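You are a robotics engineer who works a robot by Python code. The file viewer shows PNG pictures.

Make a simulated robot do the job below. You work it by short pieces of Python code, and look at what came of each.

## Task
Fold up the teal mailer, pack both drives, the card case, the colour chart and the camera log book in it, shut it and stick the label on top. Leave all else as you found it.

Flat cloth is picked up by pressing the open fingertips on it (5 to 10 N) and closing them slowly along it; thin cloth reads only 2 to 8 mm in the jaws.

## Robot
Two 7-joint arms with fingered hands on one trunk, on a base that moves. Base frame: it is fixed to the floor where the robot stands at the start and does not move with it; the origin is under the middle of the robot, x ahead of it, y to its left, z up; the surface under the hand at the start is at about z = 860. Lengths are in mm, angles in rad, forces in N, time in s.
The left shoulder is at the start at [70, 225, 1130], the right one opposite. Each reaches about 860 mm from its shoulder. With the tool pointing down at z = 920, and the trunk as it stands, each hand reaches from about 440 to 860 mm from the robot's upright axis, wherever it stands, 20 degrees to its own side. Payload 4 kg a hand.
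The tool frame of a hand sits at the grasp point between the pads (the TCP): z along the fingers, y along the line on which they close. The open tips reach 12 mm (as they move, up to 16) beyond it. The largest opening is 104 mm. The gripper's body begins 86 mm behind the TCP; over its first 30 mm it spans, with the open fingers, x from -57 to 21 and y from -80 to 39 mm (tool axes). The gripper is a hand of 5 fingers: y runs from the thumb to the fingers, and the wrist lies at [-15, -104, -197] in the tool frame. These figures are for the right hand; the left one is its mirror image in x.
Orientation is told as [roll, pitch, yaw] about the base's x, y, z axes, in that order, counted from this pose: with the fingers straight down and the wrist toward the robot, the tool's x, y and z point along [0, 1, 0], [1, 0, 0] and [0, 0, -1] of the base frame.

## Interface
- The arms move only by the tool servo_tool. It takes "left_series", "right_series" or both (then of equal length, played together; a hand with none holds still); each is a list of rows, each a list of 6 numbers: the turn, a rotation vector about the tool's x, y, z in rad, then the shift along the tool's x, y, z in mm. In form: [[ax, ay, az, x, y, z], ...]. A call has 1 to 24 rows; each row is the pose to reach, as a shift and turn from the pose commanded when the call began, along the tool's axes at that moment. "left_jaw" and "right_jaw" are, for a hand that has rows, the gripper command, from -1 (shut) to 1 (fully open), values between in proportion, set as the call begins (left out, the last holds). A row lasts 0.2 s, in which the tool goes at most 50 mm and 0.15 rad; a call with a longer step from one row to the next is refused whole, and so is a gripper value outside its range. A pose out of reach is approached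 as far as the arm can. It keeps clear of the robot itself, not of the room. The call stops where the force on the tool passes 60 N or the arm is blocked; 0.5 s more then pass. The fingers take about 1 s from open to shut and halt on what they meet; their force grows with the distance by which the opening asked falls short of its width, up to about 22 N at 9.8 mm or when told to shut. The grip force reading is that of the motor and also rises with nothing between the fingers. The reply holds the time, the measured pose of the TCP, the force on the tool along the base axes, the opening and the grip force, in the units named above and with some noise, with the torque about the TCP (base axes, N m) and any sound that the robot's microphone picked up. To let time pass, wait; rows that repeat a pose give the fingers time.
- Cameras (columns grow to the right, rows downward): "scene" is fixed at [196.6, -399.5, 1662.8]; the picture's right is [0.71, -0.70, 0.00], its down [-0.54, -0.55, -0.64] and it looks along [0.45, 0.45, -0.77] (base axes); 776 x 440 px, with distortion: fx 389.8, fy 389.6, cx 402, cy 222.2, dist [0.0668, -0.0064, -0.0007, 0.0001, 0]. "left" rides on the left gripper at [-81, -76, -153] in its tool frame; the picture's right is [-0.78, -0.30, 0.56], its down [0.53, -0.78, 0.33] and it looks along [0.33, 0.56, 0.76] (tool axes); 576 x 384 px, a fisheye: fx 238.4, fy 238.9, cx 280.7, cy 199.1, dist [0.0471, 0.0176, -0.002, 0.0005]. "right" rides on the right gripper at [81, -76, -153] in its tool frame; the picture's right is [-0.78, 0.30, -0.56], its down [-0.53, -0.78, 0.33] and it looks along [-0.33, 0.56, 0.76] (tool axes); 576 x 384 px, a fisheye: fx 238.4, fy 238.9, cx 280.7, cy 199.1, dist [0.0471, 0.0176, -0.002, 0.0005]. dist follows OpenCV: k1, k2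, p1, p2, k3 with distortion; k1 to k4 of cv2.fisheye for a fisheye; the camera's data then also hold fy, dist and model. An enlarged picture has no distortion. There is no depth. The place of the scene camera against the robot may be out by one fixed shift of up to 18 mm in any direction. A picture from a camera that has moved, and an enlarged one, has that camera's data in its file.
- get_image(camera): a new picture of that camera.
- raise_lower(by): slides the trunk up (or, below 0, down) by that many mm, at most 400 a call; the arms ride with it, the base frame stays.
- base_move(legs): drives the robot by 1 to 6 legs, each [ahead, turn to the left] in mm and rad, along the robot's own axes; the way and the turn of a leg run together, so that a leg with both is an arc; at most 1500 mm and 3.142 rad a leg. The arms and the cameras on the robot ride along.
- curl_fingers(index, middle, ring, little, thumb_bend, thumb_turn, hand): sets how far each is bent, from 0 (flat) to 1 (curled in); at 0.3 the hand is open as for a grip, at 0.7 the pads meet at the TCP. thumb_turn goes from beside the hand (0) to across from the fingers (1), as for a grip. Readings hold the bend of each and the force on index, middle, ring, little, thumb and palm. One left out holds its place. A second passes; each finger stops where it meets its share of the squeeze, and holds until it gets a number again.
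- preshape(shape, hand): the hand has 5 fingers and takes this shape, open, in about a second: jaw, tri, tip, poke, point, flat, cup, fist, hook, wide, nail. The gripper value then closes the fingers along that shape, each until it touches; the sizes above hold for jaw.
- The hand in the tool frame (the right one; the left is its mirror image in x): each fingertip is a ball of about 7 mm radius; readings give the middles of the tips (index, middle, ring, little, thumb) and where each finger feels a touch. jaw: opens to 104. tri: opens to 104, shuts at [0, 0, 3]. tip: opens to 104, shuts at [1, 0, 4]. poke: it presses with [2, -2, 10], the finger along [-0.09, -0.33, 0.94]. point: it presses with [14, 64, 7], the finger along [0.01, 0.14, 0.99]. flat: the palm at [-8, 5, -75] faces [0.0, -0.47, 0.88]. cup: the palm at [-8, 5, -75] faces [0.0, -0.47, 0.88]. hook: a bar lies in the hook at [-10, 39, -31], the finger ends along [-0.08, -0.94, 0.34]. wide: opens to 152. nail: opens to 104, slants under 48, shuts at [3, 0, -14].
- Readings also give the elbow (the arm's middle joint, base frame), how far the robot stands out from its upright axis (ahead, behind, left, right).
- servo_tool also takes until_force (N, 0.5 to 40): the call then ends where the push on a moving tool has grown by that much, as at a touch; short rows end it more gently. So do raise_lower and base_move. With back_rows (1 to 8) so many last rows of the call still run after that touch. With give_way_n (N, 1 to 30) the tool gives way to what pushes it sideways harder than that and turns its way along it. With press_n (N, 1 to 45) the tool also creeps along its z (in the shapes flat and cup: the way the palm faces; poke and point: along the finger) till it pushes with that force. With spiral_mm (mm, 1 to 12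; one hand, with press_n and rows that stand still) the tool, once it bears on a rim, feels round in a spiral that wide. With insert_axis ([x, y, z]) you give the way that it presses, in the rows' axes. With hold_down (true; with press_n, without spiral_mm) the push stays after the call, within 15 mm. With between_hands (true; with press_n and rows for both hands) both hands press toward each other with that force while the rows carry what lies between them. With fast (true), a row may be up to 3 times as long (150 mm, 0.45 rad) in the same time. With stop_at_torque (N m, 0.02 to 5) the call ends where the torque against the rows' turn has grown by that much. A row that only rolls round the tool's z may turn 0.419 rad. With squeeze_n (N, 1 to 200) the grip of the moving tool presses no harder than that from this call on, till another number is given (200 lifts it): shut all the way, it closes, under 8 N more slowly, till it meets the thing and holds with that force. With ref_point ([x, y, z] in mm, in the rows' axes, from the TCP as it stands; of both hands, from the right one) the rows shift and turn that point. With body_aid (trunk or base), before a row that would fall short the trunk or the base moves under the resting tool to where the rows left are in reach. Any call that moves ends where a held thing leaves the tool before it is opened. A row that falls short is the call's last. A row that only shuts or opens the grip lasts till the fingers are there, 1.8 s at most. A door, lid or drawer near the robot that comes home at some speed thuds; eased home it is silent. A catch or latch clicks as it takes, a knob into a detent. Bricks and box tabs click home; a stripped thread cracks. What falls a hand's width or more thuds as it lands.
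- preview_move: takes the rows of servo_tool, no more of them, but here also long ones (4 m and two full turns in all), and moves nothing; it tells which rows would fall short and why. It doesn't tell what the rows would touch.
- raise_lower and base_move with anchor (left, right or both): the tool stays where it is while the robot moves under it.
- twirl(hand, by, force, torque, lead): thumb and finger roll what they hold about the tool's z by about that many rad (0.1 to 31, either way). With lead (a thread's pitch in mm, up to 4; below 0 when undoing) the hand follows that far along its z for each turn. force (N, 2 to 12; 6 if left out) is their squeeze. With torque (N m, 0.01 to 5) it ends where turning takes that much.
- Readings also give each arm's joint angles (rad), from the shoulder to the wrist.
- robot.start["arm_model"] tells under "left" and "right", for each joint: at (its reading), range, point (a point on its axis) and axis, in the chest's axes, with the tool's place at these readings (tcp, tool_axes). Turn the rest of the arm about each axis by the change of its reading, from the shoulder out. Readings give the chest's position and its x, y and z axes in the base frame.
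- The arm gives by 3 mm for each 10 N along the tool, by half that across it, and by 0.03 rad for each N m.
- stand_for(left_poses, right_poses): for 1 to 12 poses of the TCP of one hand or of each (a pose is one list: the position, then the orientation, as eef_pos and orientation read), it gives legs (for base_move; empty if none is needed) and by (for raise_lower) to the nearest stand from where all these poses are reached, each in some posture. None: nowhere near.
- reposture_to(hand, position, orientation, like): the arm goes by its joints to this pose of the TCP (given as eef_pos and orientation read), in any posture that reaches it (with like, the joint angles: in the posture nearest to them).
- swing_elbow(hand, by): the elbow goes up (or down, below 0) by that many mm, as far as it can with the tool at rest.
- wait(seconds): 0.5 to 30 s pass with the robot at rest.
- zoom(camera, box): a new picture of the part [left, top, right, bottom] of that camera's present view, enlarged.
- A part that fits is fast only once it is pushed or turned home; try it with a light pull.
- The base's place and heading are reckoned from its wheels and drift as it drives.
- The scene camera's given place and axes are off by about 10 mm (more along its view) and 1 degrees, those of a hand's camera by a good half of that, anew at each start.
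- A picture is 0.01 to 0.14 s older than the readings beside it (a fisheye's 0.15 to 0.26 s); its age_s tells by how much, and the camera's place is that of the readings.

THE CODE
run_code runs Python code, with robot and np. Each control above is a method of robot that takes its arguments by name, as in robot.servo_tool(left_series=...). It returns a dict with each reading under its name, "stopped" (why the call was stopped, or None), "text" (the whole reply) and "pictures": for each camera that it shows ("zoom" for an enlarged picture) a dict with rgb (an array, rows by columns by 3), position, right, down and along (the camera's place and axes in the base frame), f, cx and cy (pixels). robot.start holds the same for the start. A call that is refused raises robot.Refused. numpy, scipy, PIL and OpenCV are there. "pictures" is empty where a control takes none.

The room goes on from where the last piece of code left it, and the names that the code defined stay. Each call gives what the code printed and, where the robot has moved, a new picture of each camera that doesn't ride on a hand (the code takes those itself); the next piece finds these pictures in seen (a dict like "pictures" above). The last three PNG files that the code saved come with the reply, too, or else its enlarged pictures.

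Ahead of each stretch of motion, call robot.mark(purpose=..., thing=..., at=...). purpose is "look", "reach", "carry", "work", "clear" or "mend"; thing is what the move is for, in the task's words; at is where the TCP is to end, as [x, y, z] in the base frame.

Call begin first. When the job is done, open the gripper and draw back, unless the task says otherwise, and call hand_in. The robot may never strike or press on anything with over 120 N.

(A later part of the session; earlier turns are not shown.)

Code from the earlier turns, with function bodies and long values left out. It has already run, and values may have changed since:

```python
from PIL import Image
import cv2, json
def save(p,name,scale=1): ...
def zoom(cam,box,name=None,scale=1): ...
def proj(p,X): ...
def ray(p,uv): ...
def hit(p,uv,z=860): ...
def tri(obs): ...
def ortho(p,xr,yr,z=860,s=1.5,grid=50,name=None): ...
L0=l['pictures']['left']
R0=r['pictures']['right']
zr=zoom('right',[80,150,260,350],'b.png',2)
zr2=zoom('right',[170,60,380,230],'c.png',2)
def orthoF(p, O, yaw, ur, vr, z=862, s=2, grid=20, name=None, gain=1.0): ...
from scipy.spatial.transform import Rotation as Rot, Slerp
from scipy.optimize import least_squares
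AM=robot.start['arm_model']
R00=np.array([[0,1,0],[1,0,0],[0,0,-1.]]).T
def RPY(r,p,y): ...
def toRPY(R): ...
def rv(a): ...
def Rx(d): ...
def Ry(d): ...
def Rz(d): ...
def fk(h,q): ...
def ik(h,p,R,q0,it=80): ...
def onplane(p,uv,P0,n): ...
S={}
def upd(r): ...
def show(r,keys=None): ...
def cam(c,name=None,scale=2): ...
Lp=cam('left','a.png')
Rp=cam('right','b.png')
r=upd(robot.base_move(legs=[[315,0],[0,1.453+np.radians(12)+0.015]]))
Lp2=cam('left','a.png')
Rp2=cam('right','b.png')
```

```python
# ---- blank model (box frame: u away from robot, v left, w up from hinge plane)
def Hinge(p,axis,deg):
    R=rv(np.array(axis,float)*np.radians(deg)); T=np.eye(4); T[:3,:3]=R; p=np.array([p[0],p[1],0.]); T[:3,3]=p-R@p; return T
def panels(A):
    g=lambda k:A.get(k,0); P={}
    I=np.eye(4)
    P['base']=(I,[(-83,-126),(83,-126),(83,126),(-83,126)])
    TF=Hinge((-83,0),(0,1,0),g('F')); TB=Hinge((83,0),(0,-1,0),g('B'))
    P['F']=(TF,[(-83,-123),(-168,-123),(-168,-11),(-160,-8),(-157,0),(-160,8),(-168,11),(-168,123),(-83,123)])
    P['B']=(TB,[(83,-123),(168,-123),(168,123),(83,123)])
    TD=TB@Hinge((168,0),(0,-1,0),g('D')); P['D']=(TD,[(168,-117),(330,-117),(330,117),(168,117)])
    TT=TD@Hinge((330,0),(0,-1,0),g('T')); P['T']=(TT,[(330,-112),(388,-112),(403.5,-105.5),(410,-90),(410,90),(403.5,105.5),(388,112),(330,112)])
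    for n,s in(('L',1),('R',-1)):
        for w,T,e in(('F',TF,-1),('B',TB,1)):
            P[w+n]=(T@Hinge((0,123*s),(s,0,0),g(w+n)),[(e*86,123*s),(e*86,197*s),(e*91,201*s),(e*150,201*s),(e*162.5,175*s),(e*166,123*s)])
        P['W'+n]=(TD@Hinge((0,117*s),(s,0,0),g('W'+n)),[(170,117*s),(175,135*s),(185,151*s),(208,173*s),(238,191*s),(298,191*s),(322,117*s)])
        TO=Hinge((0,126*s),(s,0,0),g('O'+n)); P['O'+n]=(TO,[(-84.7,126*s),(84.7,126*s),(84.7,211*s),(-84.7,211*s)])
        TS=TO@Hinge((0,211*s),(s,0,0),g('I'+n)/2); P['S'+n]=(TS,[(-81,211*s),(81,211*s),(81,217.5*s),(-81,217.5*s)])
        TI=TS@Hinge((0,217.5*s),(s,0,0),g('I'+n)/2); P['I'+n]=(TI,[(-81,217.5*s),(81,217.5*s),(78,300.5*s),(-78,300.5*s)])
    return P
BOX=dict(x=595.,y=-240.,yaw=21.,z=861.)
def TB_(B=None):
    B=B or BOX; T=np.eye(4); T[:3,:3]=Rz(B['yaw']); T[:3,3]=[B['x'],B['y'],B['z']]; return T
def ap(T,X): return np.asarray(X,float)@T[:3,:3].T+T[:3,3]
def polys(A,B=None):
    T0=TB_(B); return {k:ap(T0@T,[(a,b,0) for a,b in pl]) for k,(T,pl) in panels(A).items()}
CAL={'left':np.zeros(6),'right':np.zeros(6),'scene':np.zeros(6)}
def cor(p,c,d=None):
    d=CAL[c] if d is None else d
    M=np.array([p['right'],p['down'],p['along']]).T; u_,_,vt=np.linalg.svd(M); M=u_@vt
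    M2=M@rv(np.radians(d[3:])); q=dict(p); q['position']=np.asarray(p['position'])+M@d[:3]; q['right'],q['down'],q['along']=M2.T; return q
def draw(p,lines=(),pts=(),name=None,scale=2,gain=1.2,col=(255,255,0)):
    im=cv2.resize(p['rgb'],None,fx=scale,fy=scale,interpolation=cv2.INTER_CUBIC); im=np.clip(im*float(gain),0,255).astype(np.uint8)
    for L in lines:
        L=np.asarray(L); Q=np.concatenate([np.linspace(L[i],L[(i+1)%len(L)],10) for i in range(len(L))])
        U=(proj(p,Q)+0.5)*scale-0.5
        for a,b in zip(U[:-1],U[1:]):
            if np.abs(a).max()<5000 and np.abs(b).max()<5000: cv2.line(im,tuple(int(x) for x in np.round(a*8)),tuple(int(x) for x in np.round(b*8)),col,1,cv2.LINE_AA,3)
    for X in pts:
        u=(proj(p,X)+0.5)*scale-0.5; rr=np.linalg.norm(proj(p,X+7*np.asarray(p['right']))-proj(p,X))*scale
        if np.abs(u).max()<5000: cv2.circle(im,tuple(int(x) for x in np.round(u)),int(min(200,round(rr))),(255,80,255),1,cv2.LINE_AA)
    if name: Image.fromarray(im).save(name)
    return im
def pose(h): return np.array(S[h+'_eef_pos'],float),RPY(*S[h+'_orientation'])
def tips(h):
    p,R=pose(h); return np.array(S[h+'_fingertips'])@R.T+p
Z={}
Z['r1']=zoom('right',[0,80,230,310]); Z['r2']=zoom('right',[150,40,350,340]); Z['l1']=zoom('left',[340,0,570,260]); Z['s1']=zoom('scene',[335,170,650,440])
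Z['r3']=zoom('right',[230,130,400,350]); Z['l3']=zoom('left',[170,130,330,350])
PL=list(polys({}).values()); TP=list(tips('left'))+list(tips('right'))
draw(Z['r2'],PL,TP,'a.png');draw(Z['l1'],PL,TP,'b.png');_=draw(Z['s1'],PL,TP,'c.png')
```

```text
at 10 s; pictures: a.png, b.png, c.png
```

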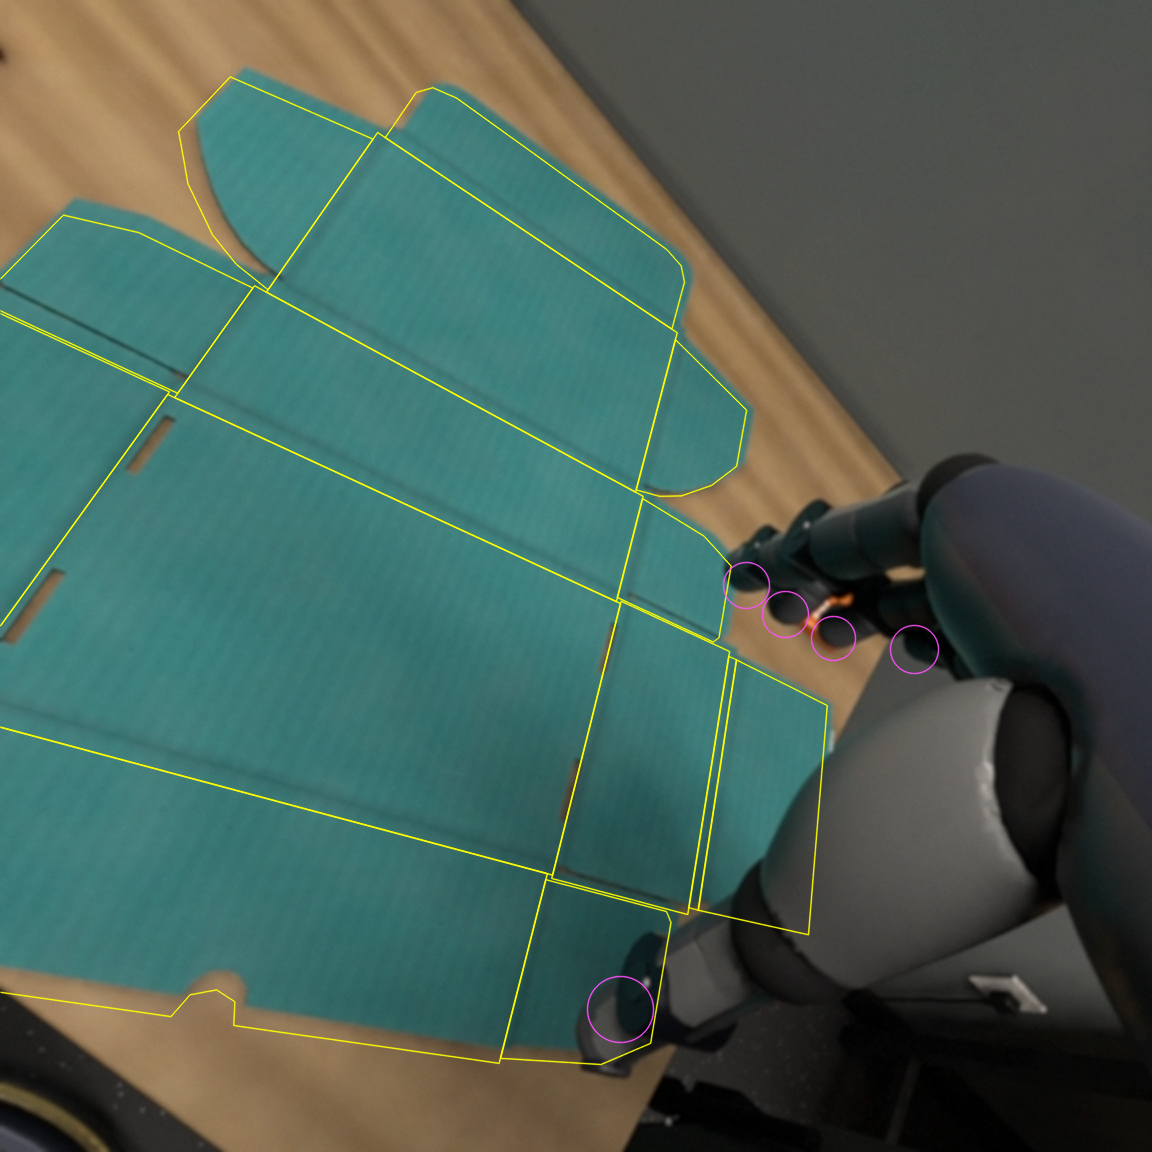

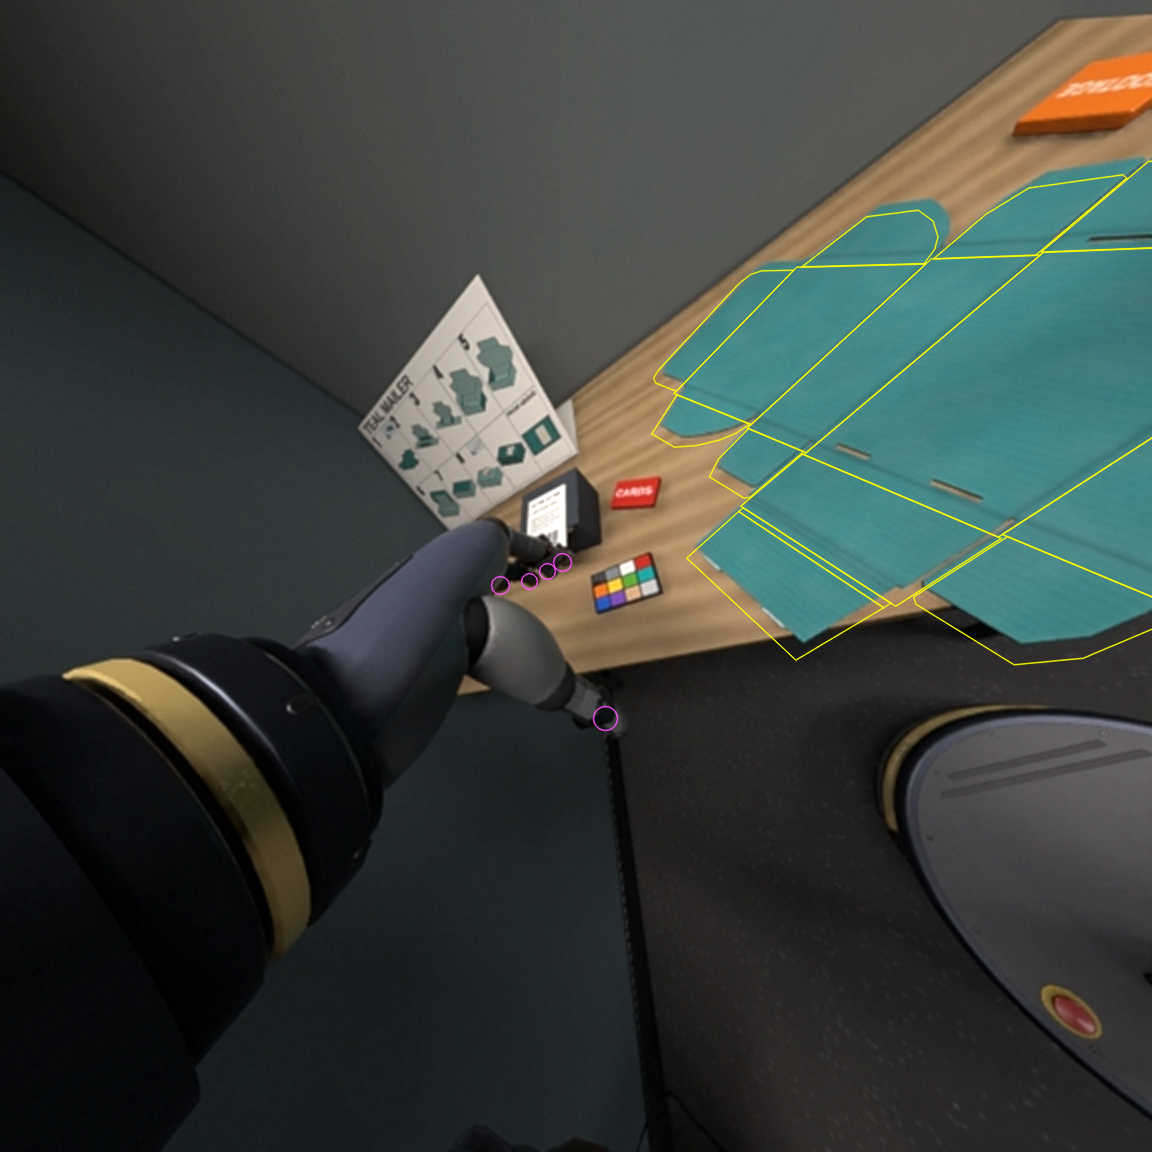

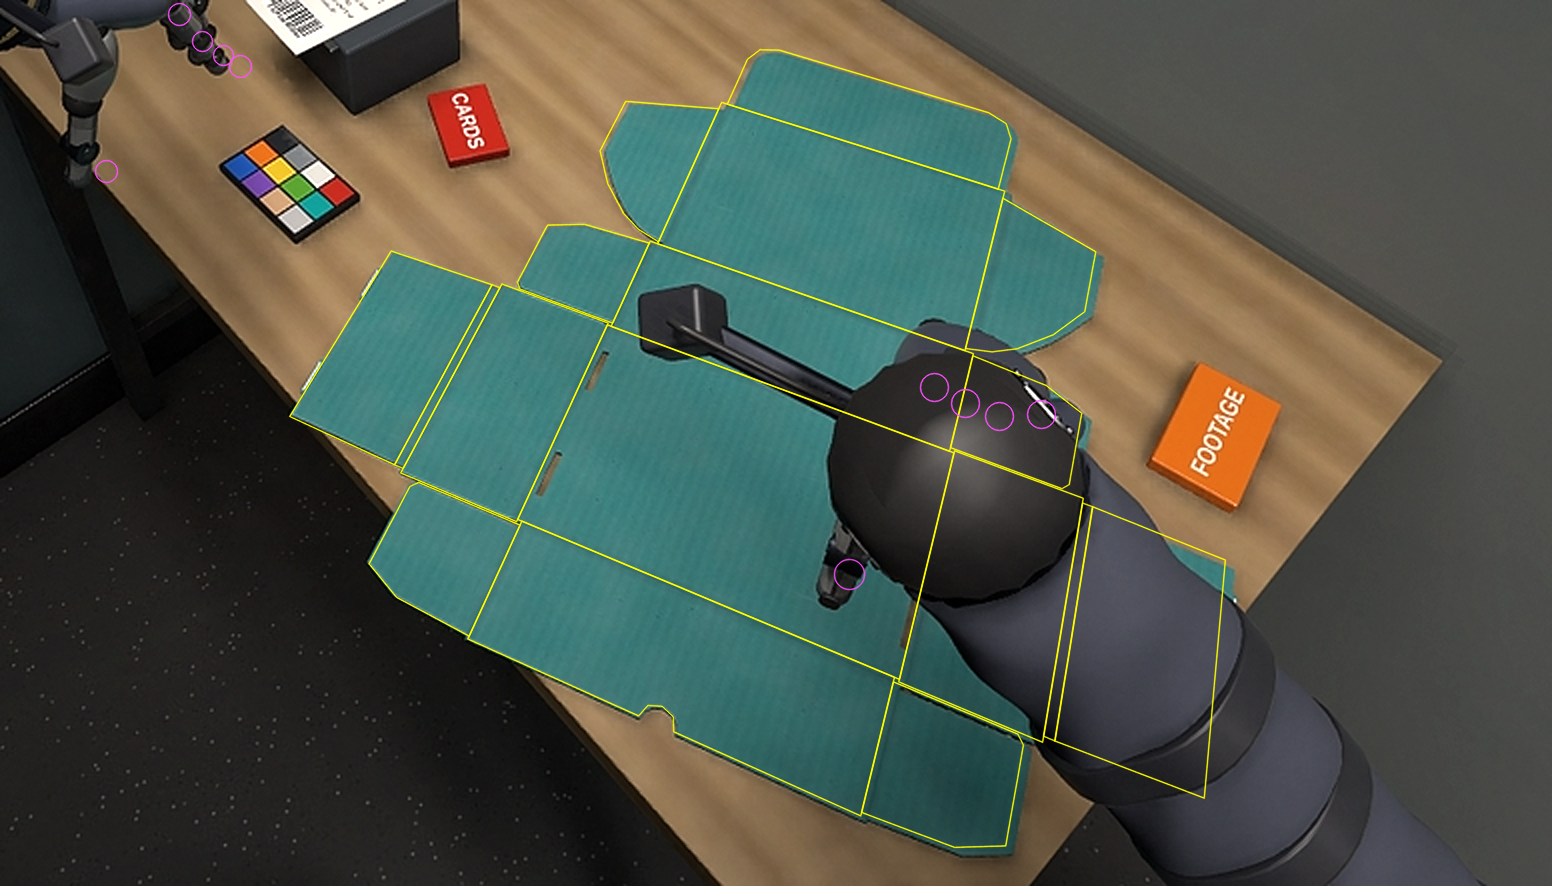

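```python
from scipy.ndimage import map_coordinates, gaussian_filter
def outline_samples(step=8):
    half=[(-168,11),(-168,123),(-166,124),(-162.5,175),(-150,201),(-91,201),None,(-81,217.5),(-78,300.5),(-62,300.5),None,(-25,300.5),(25,300.5),None,(62,300.5),(78,300.5),(81,217.5),None,(91,201),(150,201),(162.5,175),(165,140),None,(238,191),(298,191),(322,117),None,(334,112),(388,112),None,(410,90),(410,0)]
    P=[];N=[]
    for s in(1,-1):
        for a,b in zip(half[:-1],half[1:]):
            if a is None or b is None: continue
            a=np.array(a,float);b=np.array(b,float);L=np.linalg.norm(b-a)
            if L<10: continue
            t=(b-a)/L; n=np.array([-t[1],t[0]])
            for d in np.arange(4,L-3,step):
                q=a+t*d; P.append([q[0],q[1]*s,0]); N.append([n[0],n[1]*s,0])
    return np.array(P),np.array(N)
OP,ON=outline_samples()
def teal(p):
    a=p['rgb'].astype(float); return gaussian_filter((a[...,1]+a[...,2]-2*a[...,0])/(a.sum(-1)+60),0.6)
def edge_obs(p,pc,X,Xn,rng=14):
    T=teal(p); U=proj(pc,X); U2=proj(pc,X+Xn*1.0); out=[]
    G=p['rgb'].astype(float)[...,1]-p['rgb'].astype(float)[...,0]
    for i in range(len(X)):
        ts=np.arange(-rng,rng+.01,0.25); Q=proj(pc,X[i]+ts[:,None]*Xn[i])
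        if (Q<1).any() or (Q[:,0]>T.shape[1]-2).any() or (Q[:,1]>T.shape[0]-2).any(): continue
        v=map_coordinates(T,[Q[:,1],Q[:,0]],order=1); g=map_coordinates(G,[Q[:,1],Q[:,0]],order=1)
        if v[:4].mean()<0.2 or v[-4:].mean()>0.06: continue
        th=(g[:4].mean()+g[-4:].mean())/2
        k=np.argmax(g<th)
        if k==0 or (g[k+8:]>th).any(): continue
        out.append((i,Q[k]*0.5+Q[k-1]*0.5))
    return out
def hit_pl(p,UV,z):
    return np.array([hit(p,uv,z) for uv in UV])
def camdirs(p,UV):
    M=np.array([p['right'],p['down'],p['along']]).T
    return np.array([np.linalg.solve(M,ray(p,uv)) for uv in UV])
views=[('right',Z['r1']),('right',Z['r2']),('left',Z['l1']),('left',Lp2),('right',Rp2),('scene',Z['s1']),('right',R0),('left',L0),('right',zr),('right',zr2)]
old=[0,0,0,0,0,0,1,1,1,1]
tipobs=[]
tl=tips('left'); tr=tips('right')
for uv,X,w in [((712,268),tl[0],1),((648,314),tl[1],1),((578,348),tl[2],1),((905,920),tl[4],0.3)]: tipobs.append(('left',Z['l3'],np.array(uv)/2,X,w))
for uv,X,w in [((437,265),tr[0],1),((502,310),tr[1],1),((572,346),tr[2],1),((243,922),tr[4],0.3)]: tipobs.append(('right',Z['r3'],np.array(uv)/2,X,w))
for uv,X,w in [((218,62),tl[0],0.7),((80,175),tl[4],0.4),((832,594),tr[4],0.4)]: tipobs.append(('scene',Z['s1'],np.array(uv)/2,X,w))
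def unpack(x):
    return dict(left=x[0:6],right=x[6:12],scene=x[12:18]),dict(x=x[18],y=x[19],yaw=x[20],z=x[21]),dict(x=x[22],y=x[23],yaw=x[24],z=x[21]),x[25]
x=np.r_[np.zeros(18),603,-243,21,861,595,-240,21,1.0]
for it,rng in enumerate([18,10,6,5]):
    C,B,B0,sc_=unpack(x); OBS=[]
    for (c,p),o in zip(views,old):
        T=TB_(B0 if o else B); ob=edge_obs(p,cor(p,c,C[c]),ap(T,OP*sc_),ON@T[:3,:3].T,rng)
        OBS.append((np.array([i for i,_ in ob],int),camdirs(p,[q for _,q in ob])))
    def res(x):
        C,B,B0,sc_=unpack(x); r=[]
        for (c,p),o,(I,D) in zip(views,old,OBS):
            if len(I)==0: continue
            q=cor(p,c,C[c]); M=np.array([q['right'],q['down'],q['along']]).T; d=D@M.T
            T=TB_(B0 if o else B); H=q['position']+d*((B['z']-q['position'][2])/d[:,2])[:,None]
            Hb=(H-T[:3,3])@T[:3,:3]; r.append(((Hb-OP[I]*sc_)*ON[I]).sum(1)/2.0)
        for c,p,uv,X,w in tipobs:
            q=cor(p,c,C[c]); r.append(np.cross(X-q['position'],ray(q,uv))*w/1.0)
        for c,sp,sa in(('left',4,0.5),('right',4,0.5),('scene',14,1.2)): r.append(C[c][:3]/sp); r.append(C[c][3:]/sa)
        r.append([(B['z']-862)/3,(sc_-1)/0.02]); return np.concatenate(r)
    sol=least_squares(res,x,loss='soft_l1'); x=sol.x
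    print([len(o[0]) for o in OBS],np.round(x,2),np.sqrt(np.mean(sol.fun**2)))
```

```text
[190, 133, 117, 96, 185, 173, 168, 56, 68, 84] [-2.6200e+00  1.4100e+00 -6.1000e-01  1.0000e-02 -2.5000e-01  2.0000e-02
 -1.4900e+00  3.5300e+00  5.8300e+00  6.0000e-02  2.6000e-01 -2.5000e-01
  8.2700e+00  1.1390e+01  2.7440e+01  7.3000e-01  9.0000e-02  1.0000e-01
  5.9904e+02 -2.4201e+02  2.0320e+01  8.6821e+02  5.9211e+02 -2.3435e+02
  2.0880e+01  9.7000e-01] 0.8372402723507929
[168, 130, 136, 102, 184, 176, 168, 61, 72, 84] [-2.5400e+00  1.7800e+00  9.8000e-01  6.0000e-02 -3.3000e-01 -1.0000e-02
 -1.3600e+00  3.3500e+00  7.3000e+00  2.0000e-02  3.1000e-01 -2.0000e-01
  7.0100e+00  1.1430e+01  2.6100e+01  7.4000e-01  2.3000e-01  1.2000e-01
  6.0100e+02 -2.4266e+02  2.0250e+01  8.6542e+02  5.9390e+02 -2.3642e+02
  2.0820e+01  9.8000e-01] 0.5408806651896767
[112, 128, 107, 101, 151, 177, 129, 54, 72, 83] [-2.6900e+00  1.7800e+00  1.6500e+00  6.0000e-02 -3.3000e-01  1.0000e-02
 -1.1100e+00  3.3300e+00  8.1900e+00  1.0000e-02  2.8000e-01 -2.1000e-01
  7.3500e+00  1.1250e+01  2.5180e+01  7.2000e-01  2.2000e-01  1.1000e-01
  6.0180e+02 -2.4298e+02  2.0260e+01  8.6404e+02  5.9467e+02 -2.3731e+02
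  2.0800e+01  9.8000e-01] 0.4310602301751785
[84, 127, 94, 86, 144, 177, 105, 53, 72, 82] [-2.7600e+00  1.5900e+00  1.8400e+00  1.0000e-02 -3.3000e-01  1.0000e-02
 -8.6000e-01  3.5400e+00  8.8900e+00  5.0000e-02  2.4000e-01 -2.4000e-01
  7.7300e+00  1.1210e+01  2.4990e+01  7.1000e-01  2.0000e-01  9.0000e-02
  6.0218e+02 -2.4298e+02  2.0300e+01  8.6351e+02  5.9495e+02 -2.3756e+02
  2.0800e+01  9.8000e-01] 0.3791764790591522
at 10 s; pictures: none, as the robot has not moved
```

```python
np.set_printoptions(suppress=True,precision=2,linewidth=160)
C,B,B0,sc_=unpack(x); CAL.update({k:np.array(v) for k,v in C.items()}); BOX.update(B); print(CAL,BOX,sc_)
xcal0=x.copy()
a=orthoF(cor(Z['s1'],'scene'),[0,0],0,[330,800],[-600,250],z=861,s=1.7,grid=50,name='a.png',gain=1.4)
b=orthoF(cor(Rp2,'right'),[0,0],0,[330,800],[-600,250],z=861,s=1.7,grid=50,name='b.png',gain=1.3)
c=orthoF(cor(Lp2,'left'),[0,0],0,[330,800],[-600,250],z=861,s=1.7,grid=50,name='c.png',gain=1.3)
```

```text
{'left': array([-2.76,  1.59,  1.84,  0.01, -0.33,  0.01]), 'right': array([-0.86,  3.54,  8.89,  0.05,  0.24, -0.24]), 'scene': array([ 7.73, 11.21, 24.99,  0.71,  0.2 ,  0.09])} {'x': np.float64(602.1795206221595), 'y': np.float64(-242.98367735671047), 'yaw': np.float64(20.29561331697163), 'z': np.float64(863.5112525762602)} 0.9791616486761375
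at 10 s; pictures: a.png, b.png, c.png
```

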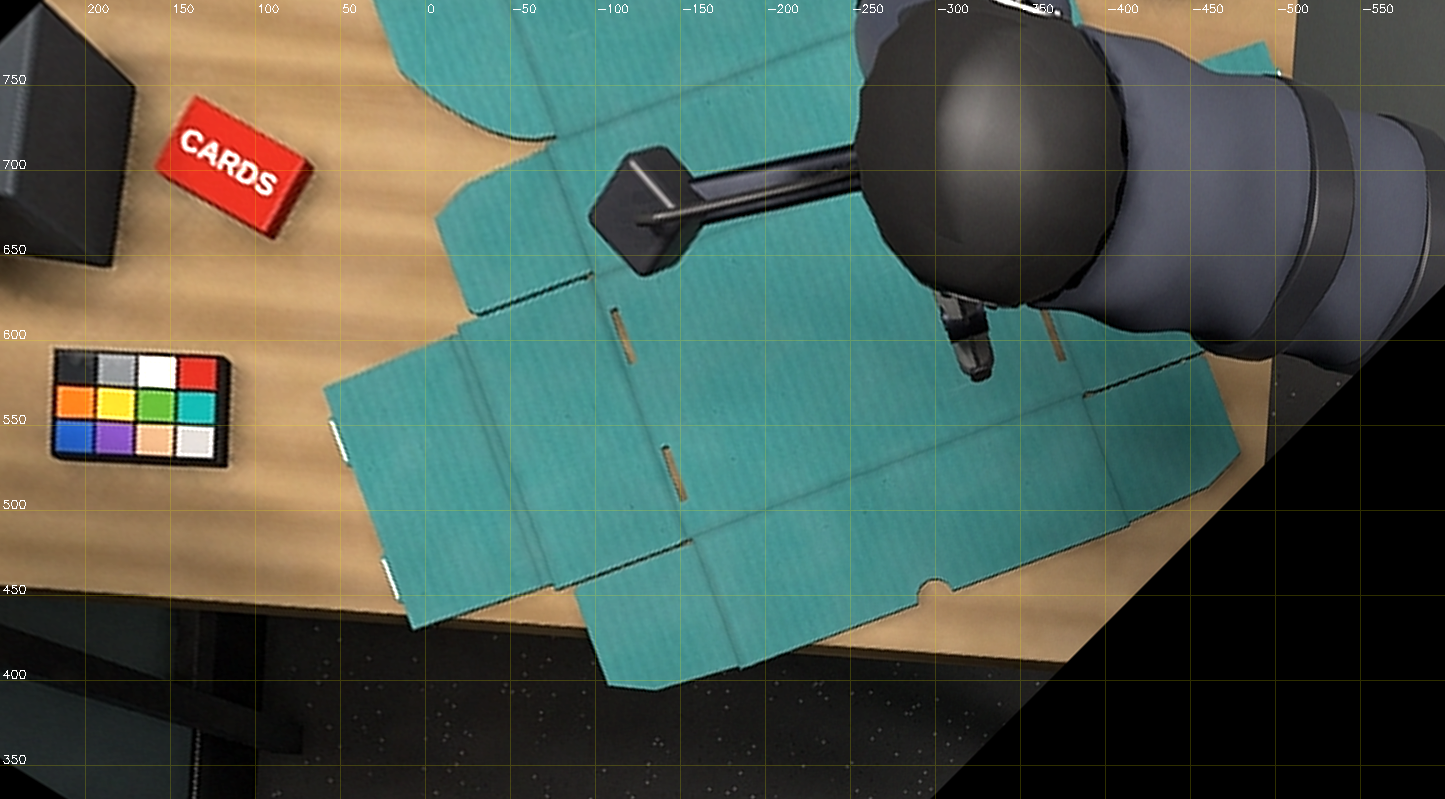

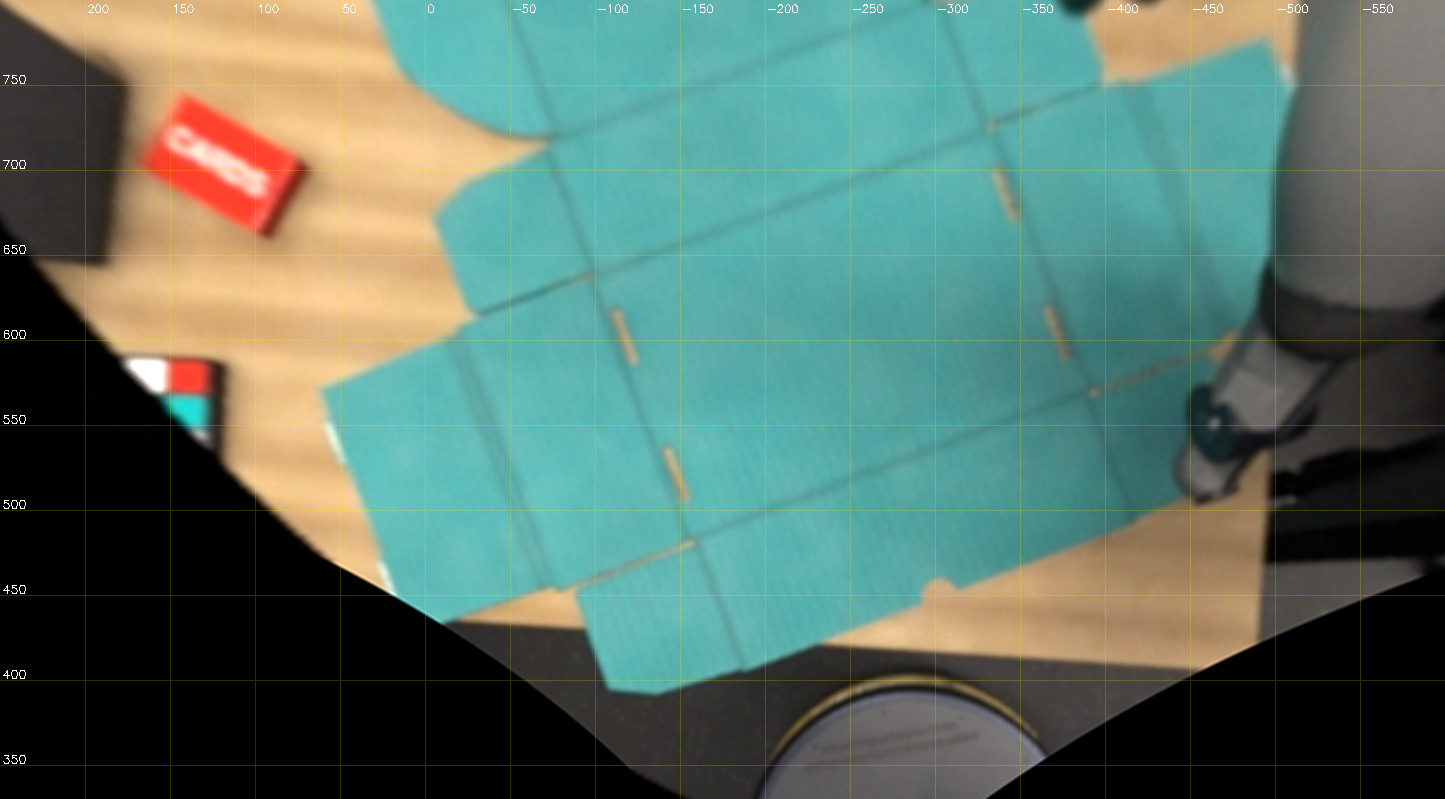

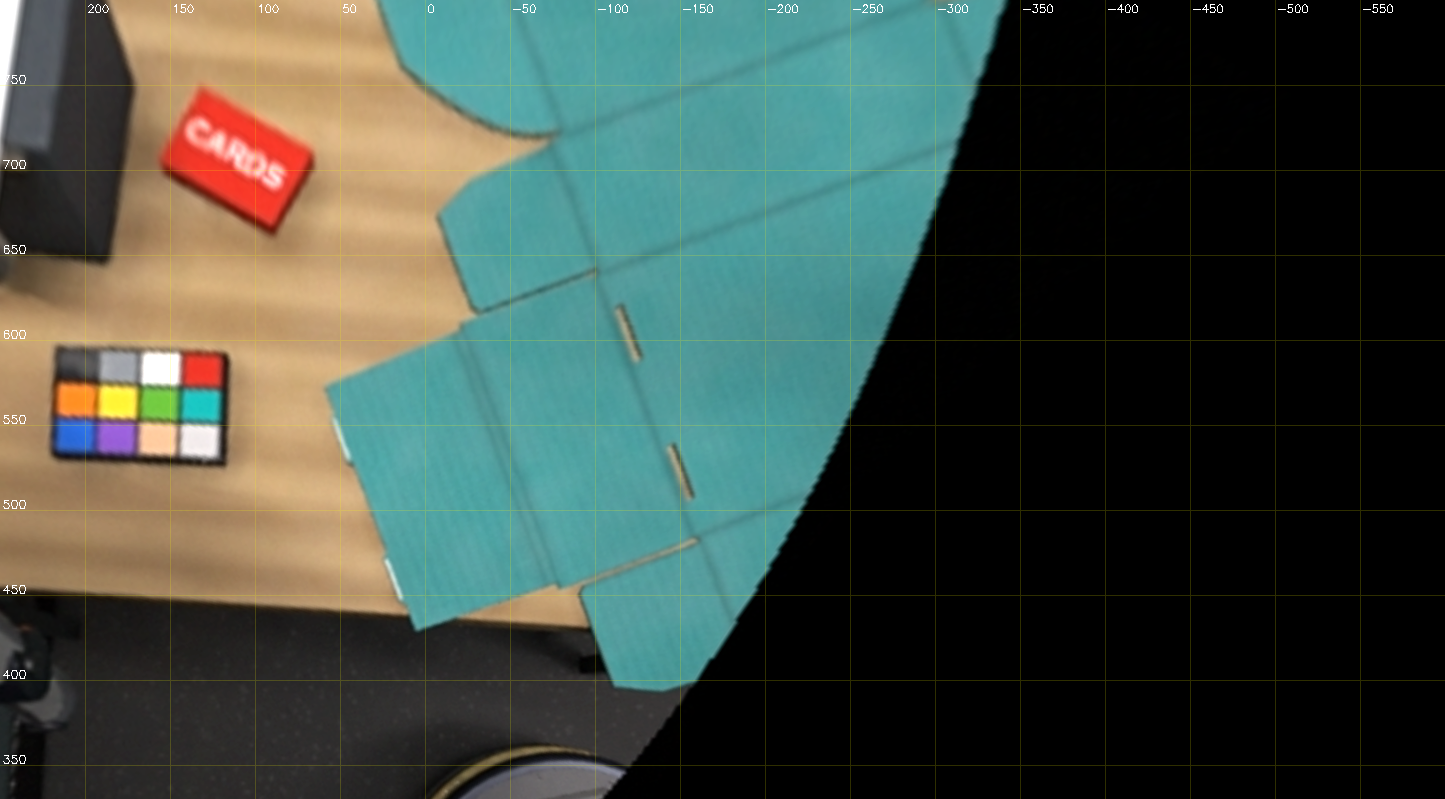

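```python
SC=0.98
def polys(A,B=None):
    T0=TB_(B); return {k:ap(T0,ap(T,[(a,b,0) for a,b in pl])*SC) for k,(T,pl) in panels(A).items()}
ZT=861.0   # table top
def bx(u,v,w=0,B=None): return ap(TB_(B),[u,v,w])
def inbox(X,B=None):
    T=TB_(B); return (np.asarray(X)-T[:3,3])@T[:3,:3]
def BR(yaw=0,pitch=0,roll=0,B=None):
    # tool orientation in box frame: roll about hand's forward axis, pitch (<0: fingers forward), yaw
    B=B or BOX; return Rz(B['yaw']+yaw)@Ry(pitch)@Rx(roll)@R00
def mir(h,v):
    v=np.array(v,float); 
    if h=='left': v=v*np.array([-1,1,1])
    return v
MCP=np.array([[10,27,-78],[-10,30,-80],[-29,27,-81],[-47,21,-83]],float); FL=[88,92,89,76]
def arcpts(a,b,L,bul,n=7):
    d=np.linalg.norm(b-a); t=(b-a)/d; nn=bul-t*(bul@t); nn/=np.linalg.norm(nn)
    if d>=L-0.2: return np.linspace(a,b,n)
    th=1.0
    from scipy.optimize import brentq
    th=brentq(lambda x:np.sin(x)/x-d/L,1e-4,3.1); Rr=L/2/th; c=(a+b)/2-nn*Rr*np.cos(th)
    return np.array([c+Rr*(np.sin(s)*t+np.cos(s)*nn) for s in np.linspace(-th,th,n)])
def handsph(h,tp):
    tp=np.array([mir(h,t) for t in tp]); C=[];Rr=[];N=[]
    for i in range(4):
        t=tp[i]-MCP[i]; bul=np.array([0,t[2],-t[1]])
        for j,q in enumerate(arcpts(MCP[i],tp[i],FL[i],bul,9)): C.append(q);Rr.append(10-3*j/8);N.append('imrl'[i]+('T' if j==8 else str(j)))
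    for j,q in enumerate(arcpts(np.array([6,-30,-100.]),tp[4],108,np.array([0,-1,0.]),9)): C.append(q);Rr.append([16,17,16,13,10,9.5,9.5,8.5,7.5][j]);N.append('t'+('T' if j==8 else str(j)))
    for x_ in(6,-17,-40):
        for y_,z_ in((20,-88),(0,-98),(-22,-108),(-42,-120)): C.append([x_,y_,z_]);Rr.append(17);N.append('palm')
    for q,r_,n in(([-15,-58,-136],36,'fl'),([-15,-75,-158],40,'fl'),([-15,-104,-197],50,'wrist'),([86,-85,-165],26,'cam'),([50,-85,-170],12,'cam')): C.append(q);Rr.append(r_);N.append(n)
    return np.array([mir(h,c) for c in C]),np.array(Rr,float),N
def pdist(X,poly):
    n=np.cross(poly[1]-poly[0],poly[-1]-poly[0]); 
    if np.linalg.norm(n)<1e-6: n=np.cross(poly[2]-poly[0],poly[-1]-poly[0])
    n/=np.linalg.norm(n); e1=(poly[1]-poly[0]); e1/=np.linalg.norm(e1); e2=np.cross(n,e1)
    P2=np.stack([(poly-poly[0])@e1,(poly-poly[0])@e2],1); Q=np.stack([(X-poly[0])@e1,(X-poly[0])@e2],1); hh=(X-poly[0])@n
    a=P2[None]; b=np.roll(P2,-1,0)[None]; q=Q[:,None]; ab=b-a
    t=np.clip(((q-a)*ab).sum(-1)/(ab*ab).sum(-1),0,1); d=np.linalg.norm(q-a-t[...,None]*ab,axis=-1).min(1)
    cond=((a[...,1]>q[...,1])!=(b[...,1]>q[...,1]))&(q[...,0]<ab[...,0]*(q[...,1]-a[...,1])/np.where(ab[...,1]==0,1e-9,ab[...,1])+a[...,0])
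    d[cond.sum(1)%2==1]=0
    return np.hypot(d,hh)
def tabledist(X):
    dx=np.maximum(0,(437+0.068*X[:,1])-X[:,0]); dy=np.maximum(0,(-489-0.065*(X[:,0]-420))-X[:,1]); dz=np.maximum(X[:,2]-ZT,np.maximum(0,ZT-25-X[:,2]))
    return np.sqrt(dx**2+dy**2+dz**2)
def clear(h,p,R,A,tp=None,B=None,lim=12,other=None):
    C,Rr,N=handsph(h,tp if tp is not None else S[h+'_fingertips']); X=C@R.T+p; out={}
    for k,pl in polys(A,B).items():
        d=pdist(X,pl)-Rr-1; i=d.argmin()
        if d[i]<lim: out[k]=(N[i],round(float(d[i])))
    d=tabledist(X)-Rr; i=d.argmin()
    if d[i]<lim: out['table']=(N[i],round(float(d[i])))
    if other is not None:
        oh='left' if h=='right' else 'right'; C2,R2,N2=handsph(oh,other[2] if len(other)>2 else S[oh+'_fingertips']); X2=C2@other[1].T+other[0]
        D=np.linalg.norm(X[:,None]-X2[None],axis=-1)-Rr[:,None]-R2[None]; i,j=np.unravel_index(D.argmin(),D.shape)
        if D[i,j]<40: out['hand']=(N[i],N2[j],round(float(D[i,j])))
    return out
CMD={h:pose(h) for h in('left','right')}
def sync(h=None):
    for k in([h] if h else('left','right')): CMD[k]=pose(k)
def ang(R1,R2): return np.linalg.norm(Rot.from_matrix(R1.T@R2).as_rotvec())
def resample(start,way,vmm=40,vrad=0.13,n=None,smooth=0,ease=True):
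    # way: list of (p,R); returns rows along the polyline, corners rounded by 'smooth' (in row units)
    W=[start]+list(way); c=[0]
    for a,b in zip(W[:-1],W[1:]): c.append(c[-1]+max(np.linalg.norm(b[0]-a[0])/vmm,ang(a[1],b[1])/vrad,1e-4))
    c=np.array(c); tot=c[-1]
    ts=np.linspace(0,tot,400); P=np.array([np.interp(ts,c,[w[0][i] for w in W]) for i in range(3)]).T
    Q=Slerp(c,Rot.from_matrix([w[1] for w in W]))(np.clip(ts,0,tot)).as_quat()
    for i in range(1,len(Q)):
        if Q[i]@Q[i-1]<0: Q[i]=-Q[i]
    if smooth>0:
        from scipy.ndimage import gaussian_filter1d
        sg=smooth/tot*400; k=min(399,int(4*sg)+1)
        def sm(A): 
            E=np.concatenate([2*A[0]-A[k:0:-1],A,2*A[-1]-A[-2:-k-2:-1]]); return gaussian_filter1d(E,sg,axis=0,mode='nearest')[k:-k]
        P=sm(P); Q=sm(Q); P[-1]=W[-1][0]
    m=int(np.ceil(tot-1e-6))+(1 if ease and tot>2 else 0); n=max(n or 0,m,1)
    if ease and n>2:
        w=np.ones(n); w[0]=w[-1]=0.5; s=np.cumsum(w)/w.sum()
    else: s=np.arange(1,n+1)/n
    out=[]
    for t in s:
        f=t*399; i=min(398,int(f)); f-=i
        out.append((P[i]*(1-f)+P[i+1]*f,Rot.from_quat(Q[i]*(1-f)+Q[i+1]*f).as_matrix()))
    out[-1]=(np.array(W[-1][0],float),W[-1][1]); return out
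def rows(h,L,ref=None):
    p0,R0_=ref or CMD[h]; return [[float(x) for x in np.r_[Rot.from_matrix(R0_.T@R).as_rotvec(),R0_.T@(p-p0)]] for p,R in L]
def brief(hs=('left','right')):
    for h in hs:
        p,R=pose(h); print(h[0].upper(),'p',p,'box',inbox(p).round(1),'err',(p-CMD[h][0]).round(1),round(ang(R,CMD[h][1]),3),'F',S[h+'_wrist_force'],'gap',S[h+'_finger_gap'],'ff',S[h+'_finger forces'])
def play(L=None,Rr=None,quiet=False,**kw):
    D={h:list(x) for h,x in(('left',L),('right',Rr)) if x}
    n=max(len(x) for x in D.values())
    for h in D: D[h]=D[h]+[D[h][-1]]*(n-len(D[h]))
    nc=int(np.ceil(n/24)); cs=int(np.ceil(n/nc))
    for i in range(0,n,cs):
        a={h+'_series':rows(h,D[h][i:i+cs]) for h in D}
        r=upd(robot.servo_tool(**a,**kw))
        extra=[l for l in r['text'].split('\n') if not any(l.startswith(k+':') for k in robot.start)]
        if extra: print('  >>',' | '.join(extra))
        for h in D: CMD[h]=D[h][i:i+cs][-1]
        if r['stopped'] or 'press_n' in kw:
            for h in D: sync(h)
            if r['stopped']: print('STOPPED:',r['stopped']); break
    if not quiet: brief(list(D))
    return r
def go(L=None,Rr=None,vmm=40,vrad=0.13,smooth=0.7,n=None,ease=True,**kw):
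    W={h:x for h,x in(('left',L),('right',Rr)) if x}
    nn=max([len(resample(CMD[h],W[h],vmm,vrad,n,smooth,ease)) for h in W])
    D={h:resample(CMD[h],W[h],vmm,vrad,nn,smooth,ease) for h in W}
    return play(D.get('left'),D.get('right'),**kw)
def prev(L=None,Rr=None):
    a={h+'_series':rows(h,x) for h,x in(('left',L),('right',Rr)) if x}
    return robot.preview_move(**a)['text']
def chest(): return np.array(S['chest position']),np.array(S['chest axes']).T
def track(h,L,dz=0,q=None,pr=True):
    c,Rc=chest(); c=c+[0,0,dz]; q=np.array(S[h+'_joint angles']) if q is None else q; lo,hi=np.array(AM[h]['range']).T
    for p,R in L:
        q,e1,e2,pts=ik(h,Rc.T@(p-c),Rc.T@R,q,60)
        if pr: print('  q',q,'e %.0f %.2f'%(e1,e2),'margin %.2f'%np.minimum(q-lo,hi-q).min(),'elbow',(pts[3]+[0,0,c[2]]).round(),'wrist',(pts[5]+[0,0,c[2]]).round())
    return q
def at(h,tipw,R,tip): return (np.asarray(tipw,float)-R@np.asarray(tip,float),R)
B1=dict(BOX); B1['x']-=33; B1['y']-=10
hold=(bx(8,-30,12,B1),BR(85,0,0))
thumbL=np.array([0,-60,2.])
for dz in(0,120,240):
    print('dz',dz); track('right',[hold],dz)
    track('left',[at('left',bx(-150,90,-14,B1),BR(-55,-75),thumbL),at('left',bx(-50,90,58,B1),BR(-45,-60),thumbL),(bx(0,110,35,B1),BR(-85,0))],dz)
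```

```text
dz 0
  q [ 1.15  0.53 -1.07  1.44  1.65 -1.35 -0.87] e 0 0.00 margin 0.66 elbow [ 341. -376. 1017.] wrist [ 571. -174. 1073.]
  q [-0.15  0.67 -0.73  2.21  0.67  0.36 -0.33] e 0 0.00 margin 0.30 elbow [ 44. 418. 863.] wrist [241. 177. 858.]
  q [ 0.07  0.31 -0.43  2.3   0.3  -0.51  0.08] e 0 0.00 margin 0.21 elbow [111. 319. 815.] wrist [322. 163. 983.]
  q [ 1.13  0.64 -1.08  1.75  1.47 -1.23 -0.35] e 0 0.00 margin 0.76 elbow [ 322.  409. 1021.] wrist [ 506.  170. 1096.]
dz 120
  q [ 0.93  0.46 -1.05  1.3   1.53 -1.24 -1.05] e 0 0.00 margin 0.77 elbow [ 319. -357. 1077.] wrist [ 571. -175. 1073.]
  q [-0.09  0.61 -0.89  1.8   0.47  0.7  -0.16] e 0 0.00 margin 0.71 elbow [ 57. 402. 970.] wrist [241. 177. 858.]
  q [-0.07  0.35 -0.49  2.03  0.57 -0.09 -0.29] e 0 0.00 margin 0.48 elbow [ 64. 331. 936.] wrist [322. 163. 983.]
  q [ 0.86  0.59 -1.04  1.64  1.3  -1.11 -0.51] e 0 0.00 margin 0.87 elbow [ 292.  394. 1072.] wrist [ 506.  170. 1096.]
dz 240
  q [ 0.78  0.31 -0.99  0.97  1.45 -1.14 -1.34] e 0 0.00 margin 0.71 elbow [ 303. -310. 1151.] wrist [ 571. -175. 1073.]
  q [-0.03  0.41 -0.93  1.26  0.29  1.03 -0.01] e 0 0.00 margin 0.82 elbow [  74.  343. 1061.] wrist [241. 177. 858.]
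  q [ 0.01  0.43 -0.72  1.64  0.55  0.33 -0.22] e 0 0.00 margin 0.83 elbow [  87.  350. 1064.] wrist [322. 163. 983.]
  q [ 0.74  0.51 -1.13  1.39  1.3  -0.89 -0.73] e 0 0.00 margin 0.91 elbow [ 277.  371. 1157.] wrist [ 506.  170. 1096.]
at 10 s; pictures: none, as the robot has not moved
```

```python
def arcF(a,r=64,v=92,off=8.5,B=None):
    a=np.radians(a); return bx(-81.5-r*np.cos(a)-off*np.sin(a),v,r*np.sin(a)-off*np.cos(a),B)
for yw in(-30,-42):
    print('yaw',yw)
    for a,pt in((-3,-92),(15,-88),(45,-78),(70,-70),(90,-62),(110,-58),(125,-55)):
        p,R=at('left',arcF(a,B=B1),BR(yw,pt),thumbL)
        print(a,clear('left',p,R,{'F':max(a,0)},B=B1,other=hold),clear('right',*hold,{'F':max(a,0)},B=B1,lim=25).get('F'))
pre=at('left',bx(-195,100,-16,B1),BR(-38,-92),thumbL)
print(pre[0]); track('left',[pre])
preR=(bx(8,-30,40),BR(85,0,0))
print(prev(L=[(bx(-200,260,130,B1),BR(-30,-50)),pre,at('left',arcF(-3,B=B1),BR(-38,-92),thumbL),at('left',arcF(60,B=B1),BR(-38,-72),thumbL),at('left',arcF(125,B=B1),BR(-38,-55),thumbL)],Rr=[preR]*4+[hold]))
```

```text
yaw -30
-3 {'F': ('t6', 1), 'FL': ('t6', 10)} None
15 {'F': ('tT', -1), 'FL': ('t6', 11)} None
45 {'F': ('tT', -1)} None
70 {'F': ('tT', -1)} None
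90 {'F': ('tT', -1)} None
110 {'F': ('tT', 0)} None
125 {'F': ('tT', 0)} ('t3', 20)
yaw -42
-3 {'F': ('t6', 0), 'FL': ('t6', 5)} None
15 {'F': ('tT', -1), 'FL': ('t6', 6)} None
45 {'F': ('tT', -1), 'FL': ('t6', 11)} None
70 {'F': ('tT', -1)} None
90 {'F': ('tT', -1)} None
110 {'F': ('tT', 0)} None
125 {'F': ('tT', 0)} ('t3', 20)
[ 347.7  -225.59  907.4 ]
  q [-0.46  0.44 -0.7   2.08  0.32  0.84 -0.42] e 0 0.00 margin 0.43 elbow [-52. 352. 850.] wrist [160. 131. 796.]
left hand would fall short: row 1, 2, 3, 4, 5 (row 1: joint 4 at its end (1 is at the shoulder); short by 179.0 mm and 0.611 rad; another posture of the arm reaches the last pose; with body_aid the robot looks for a place from which the rows are in reach)
left fingertips at the last pose, as now bent (base frame): [[553.0, -211.0, 1017.0], [559.0, -195.0, 1017.0], [562.0, -178.0, 1020.0], [550.0, -159.0, 1028.0], [490.0, -185.0, 921.0]]
right fingertips at the last pose, as now bent (base frame): [[565.0, -223.0, 874.0], [581.0, -218.0, 873.0], [598.0, -213.0, 877.0], [613.0, -211.0, 896.0], [602.0, -335.0, 875.0]]
at 10 s; pictures: scene
```

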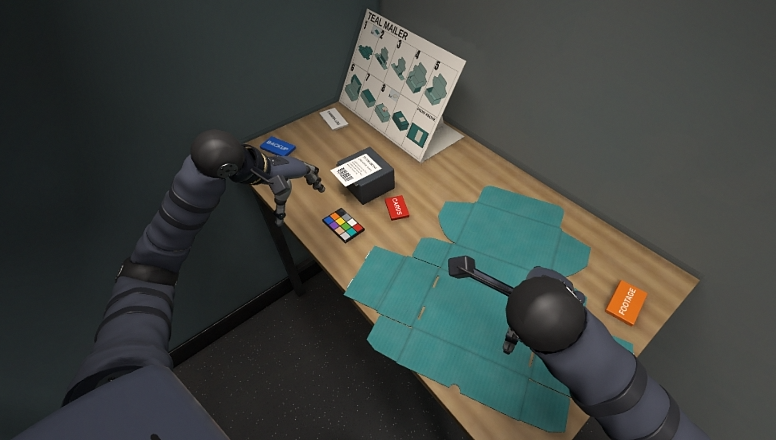

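```python
def sh(L,dz): return [(p-np.array([0,0,dz]),R) for p,R in L]
def pv(L=None,Rr=None,dz=0):
    t=prev(sh(L,dz) if L else None,sh(Rr,dz) if Rr else None); print('\n'.join(l for l in t.split('\n') if 'fingertips at' not in l))
for yw in(-38,-50,-60):
  for pt in (-92,-82):
    pre=at('left',bx(-190,110,-22,B1),BR(yw,pt),thumbL)
    L=[(bx(-150,260,110,B1),BR(yw*0.7,-55)),pre,at('left',arcF(-5,B=B1),BR(yw,pt),thumbL),at('left',arcF(60,B=B1),BR(-40,-72),thumbL),at('left',arcF(125,B=B1),BR(-38,-55),thumbL)]
    print(yw,pt); pv(L,dz=120)
```

```text
-38 -92
left hand would fall short: row 1, 2, 3, 4, 5 (row 1: joint 4 at its end (1 is at the shoulder); short by 194.0 mm and 0.646 rad; another posture of the arm reaches the last pose; with body_aid the robot looks for a place from which the rows are in reach)
-38 -82
left hand would fall short: row 1, 2, 3, 4, 5 (row 1: joint 4 at its end (1 is at the shoulder); short by 194.0 mm and 0.646 rad; another posture of the arm reaches the last pose; with body_aid the robot looks for a place from which the rows are in reach)
-50 -92
left hand would fall short: row 1, 2, 3, 4, 5 (row 1: joint 4 at its end (1 is at the shoulder); short by 185.0 mm and 0.646 rad; another posture of the arm reaches the last pose; with body_aid the robot looks for a place from which the rows are in reach)
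-50 -82
left hand would fall short: row 1, 2, 3, 4, 5 (row 1: joint 4 at its end (1 is at the shoulder); short by 185.0 mm and 0.646 rad; another posture of the arm reaches the last pose; with body_aid the robot looks for a place from which the rows are in reach)
-60 -92
left hand would fall short: row 1, 2 (row 1: joint 4 at its end (1 is at the shoulder); short by 174.0 mm and 0.646 rad; another posture of the arm reaches the last pose; with body_aid the robot looks for a place from which the rows are in reach)
-60 -82
left hand would fall short: row 1, 2 (row 1: joint 4 at its end (1 is at the shoulder); short by 174.0 mm and 0.646 rad; another posture of the arm reaches the last pose; with body_aid the robot looks for a place from which the rows are in reach)
at 10 s; pictures: scene
```

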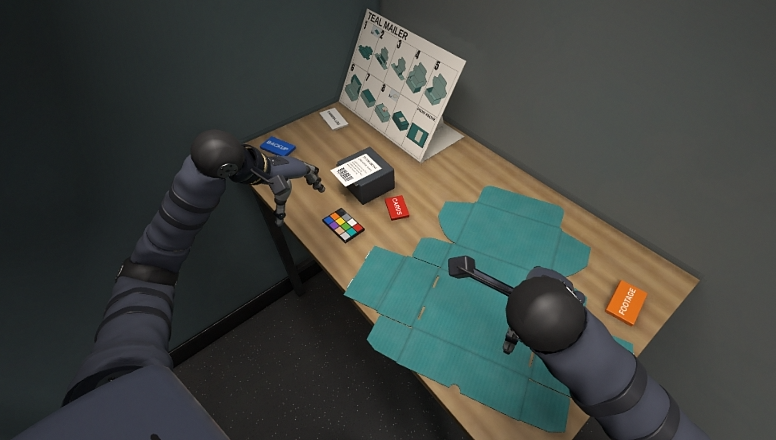

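```python
def jpath(h,goals,n=10,dz=0,q=None):
    c,Rc=chest(); c=c+[0,0,dz]; q=np.array(S[h+'_joint angles']) if q is None else q; out=[]
    for p,R in goals:
        q2,e1,e2,_=ik(h,Rc.T@(p-c),Rc.T@R,q,100)
        if e1>2: print('IK short',e1,e2)
        for t in np.linspace(0,1,n+1)[1:-1]:
            pp,RR,_,_=fk(h,q+(q2-q)*t); out.append((Rc@pp+c,Rc@RR))
        out.append((p,R)); q=q2
    return out
for yw,pt in((-45,-88),(-55,-88),(-62,-88)):
    pre=at('left',bx(-188,112,-18,B1),BR(yw,pt),thumbL)
    J=jpath('left',[pre],n=8,dz=120)
    print(yw,[ (p.round().tolist(),clear('left',p,R,{},B=B1,lim=30)) for p,R in J])
    pv(J+[at('left',arcF(-5,B=B1),BR(yw,pt),thumbL),at('left',arcF(60,B=B1),BR(-42,-72),thumbL),at('left',arcF(125,B=B1),BR(-38,-55),thumbL)],dz=120)
```

```text
-45 [([516.0, 104.0, 1114.0], {}), ([563.0, 64.0, 1056.0], {}), ([586.0, 18.0, 1001.0], {}), ([585.0, -32.0, 953.0], {}), ([559.0, -86.0, 917.0], {'OL': ('tT', -1), 'SL': ('t7', 11), 'IL': ('t7', 16), 'table': ('tT', 2)}), ([509.0, -138.0, 896.0], {'base': ('tT', 25), 'FL': ('t3', 9), 'OL': ('t5', -9), 'SL': ('t3', 15), 'IL': ('fl', 17), 'table': ('t6', -10)}), ([439.0, -182.0, 892.0], {'base': ('tT', 28), 'F': ('t7', 18), 'FL': ('t3', -13), 'OL': ('tT', 27), 'table': ('tT', -7)}), ([354.0, -213.0, 906.0], {'F': ('tT', 20), 'FL': ('tT', 23)})]
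every row is in reach
-55 [([517.0, 108.0, 1118.0], {}), ([566.0, 73.0, 1064.0], {}), ([592.0, 32.0, 1011.0], {}), ([592.0, -17.0, 964.0], {}), ([568.0, -72.0, 926.0], {'OL': ('tT', 9), 'SL': ('tT', 11), 'IL': ('tT', 15), 'table': ('tT', 12)}), ([517.0, -127.0, 902.0], {'base': ('tT', 28), 'FL': ('t3', 23), 'OL': ('t6', -10), 'SL': ('t4', 14), 'IL': ('fl', 18), 'table': ('t7', -8)}), ([444.0, -176.0, 895.0], {'base': ('tT', 21), 'F': ('tT', 18), 'FL': ('t3', -11), 'OL': ('tT', 20), 'table': ('tT', -8)}), ([354.0, -213.0, 906.0], {'F': ('tT', 20), 'FL': ('tT', 23)})]
every row is in reach
-62 [([519.0, 112.0, 1121.0], {}), ([569.0, 81.0, 1071.0], {}), ([597.0, 42.0, 1020.0], {}), ([600.0, -5.0, 974.0], {}), ([577.0, -60.0, 935.0], {'OL': ('tT', 17), 'SL': ('tT', 18), 'IL': ('tT', 19), 'table': ('tT', 21)}), ([526.0, -118.0, 909.0], {'OL': ('t7', -9), 'SL': ('t5', 14), 'IL': ('fl', 18), 'table': ('tT', -8)}), ([450.0, -172.0, 899.0], {'base': ('tT', 16), 'F': ('tT', 15), 'FL': ('t4', -10), 'OL': ('t7', 14), 'table': ('t7', -8)}), ([354.0, -213.0, 906.0], {'F': ('tT', 20), 'FL': ('tT', 23)})]
every row is in reach
at 10 s; pictures: scene
```

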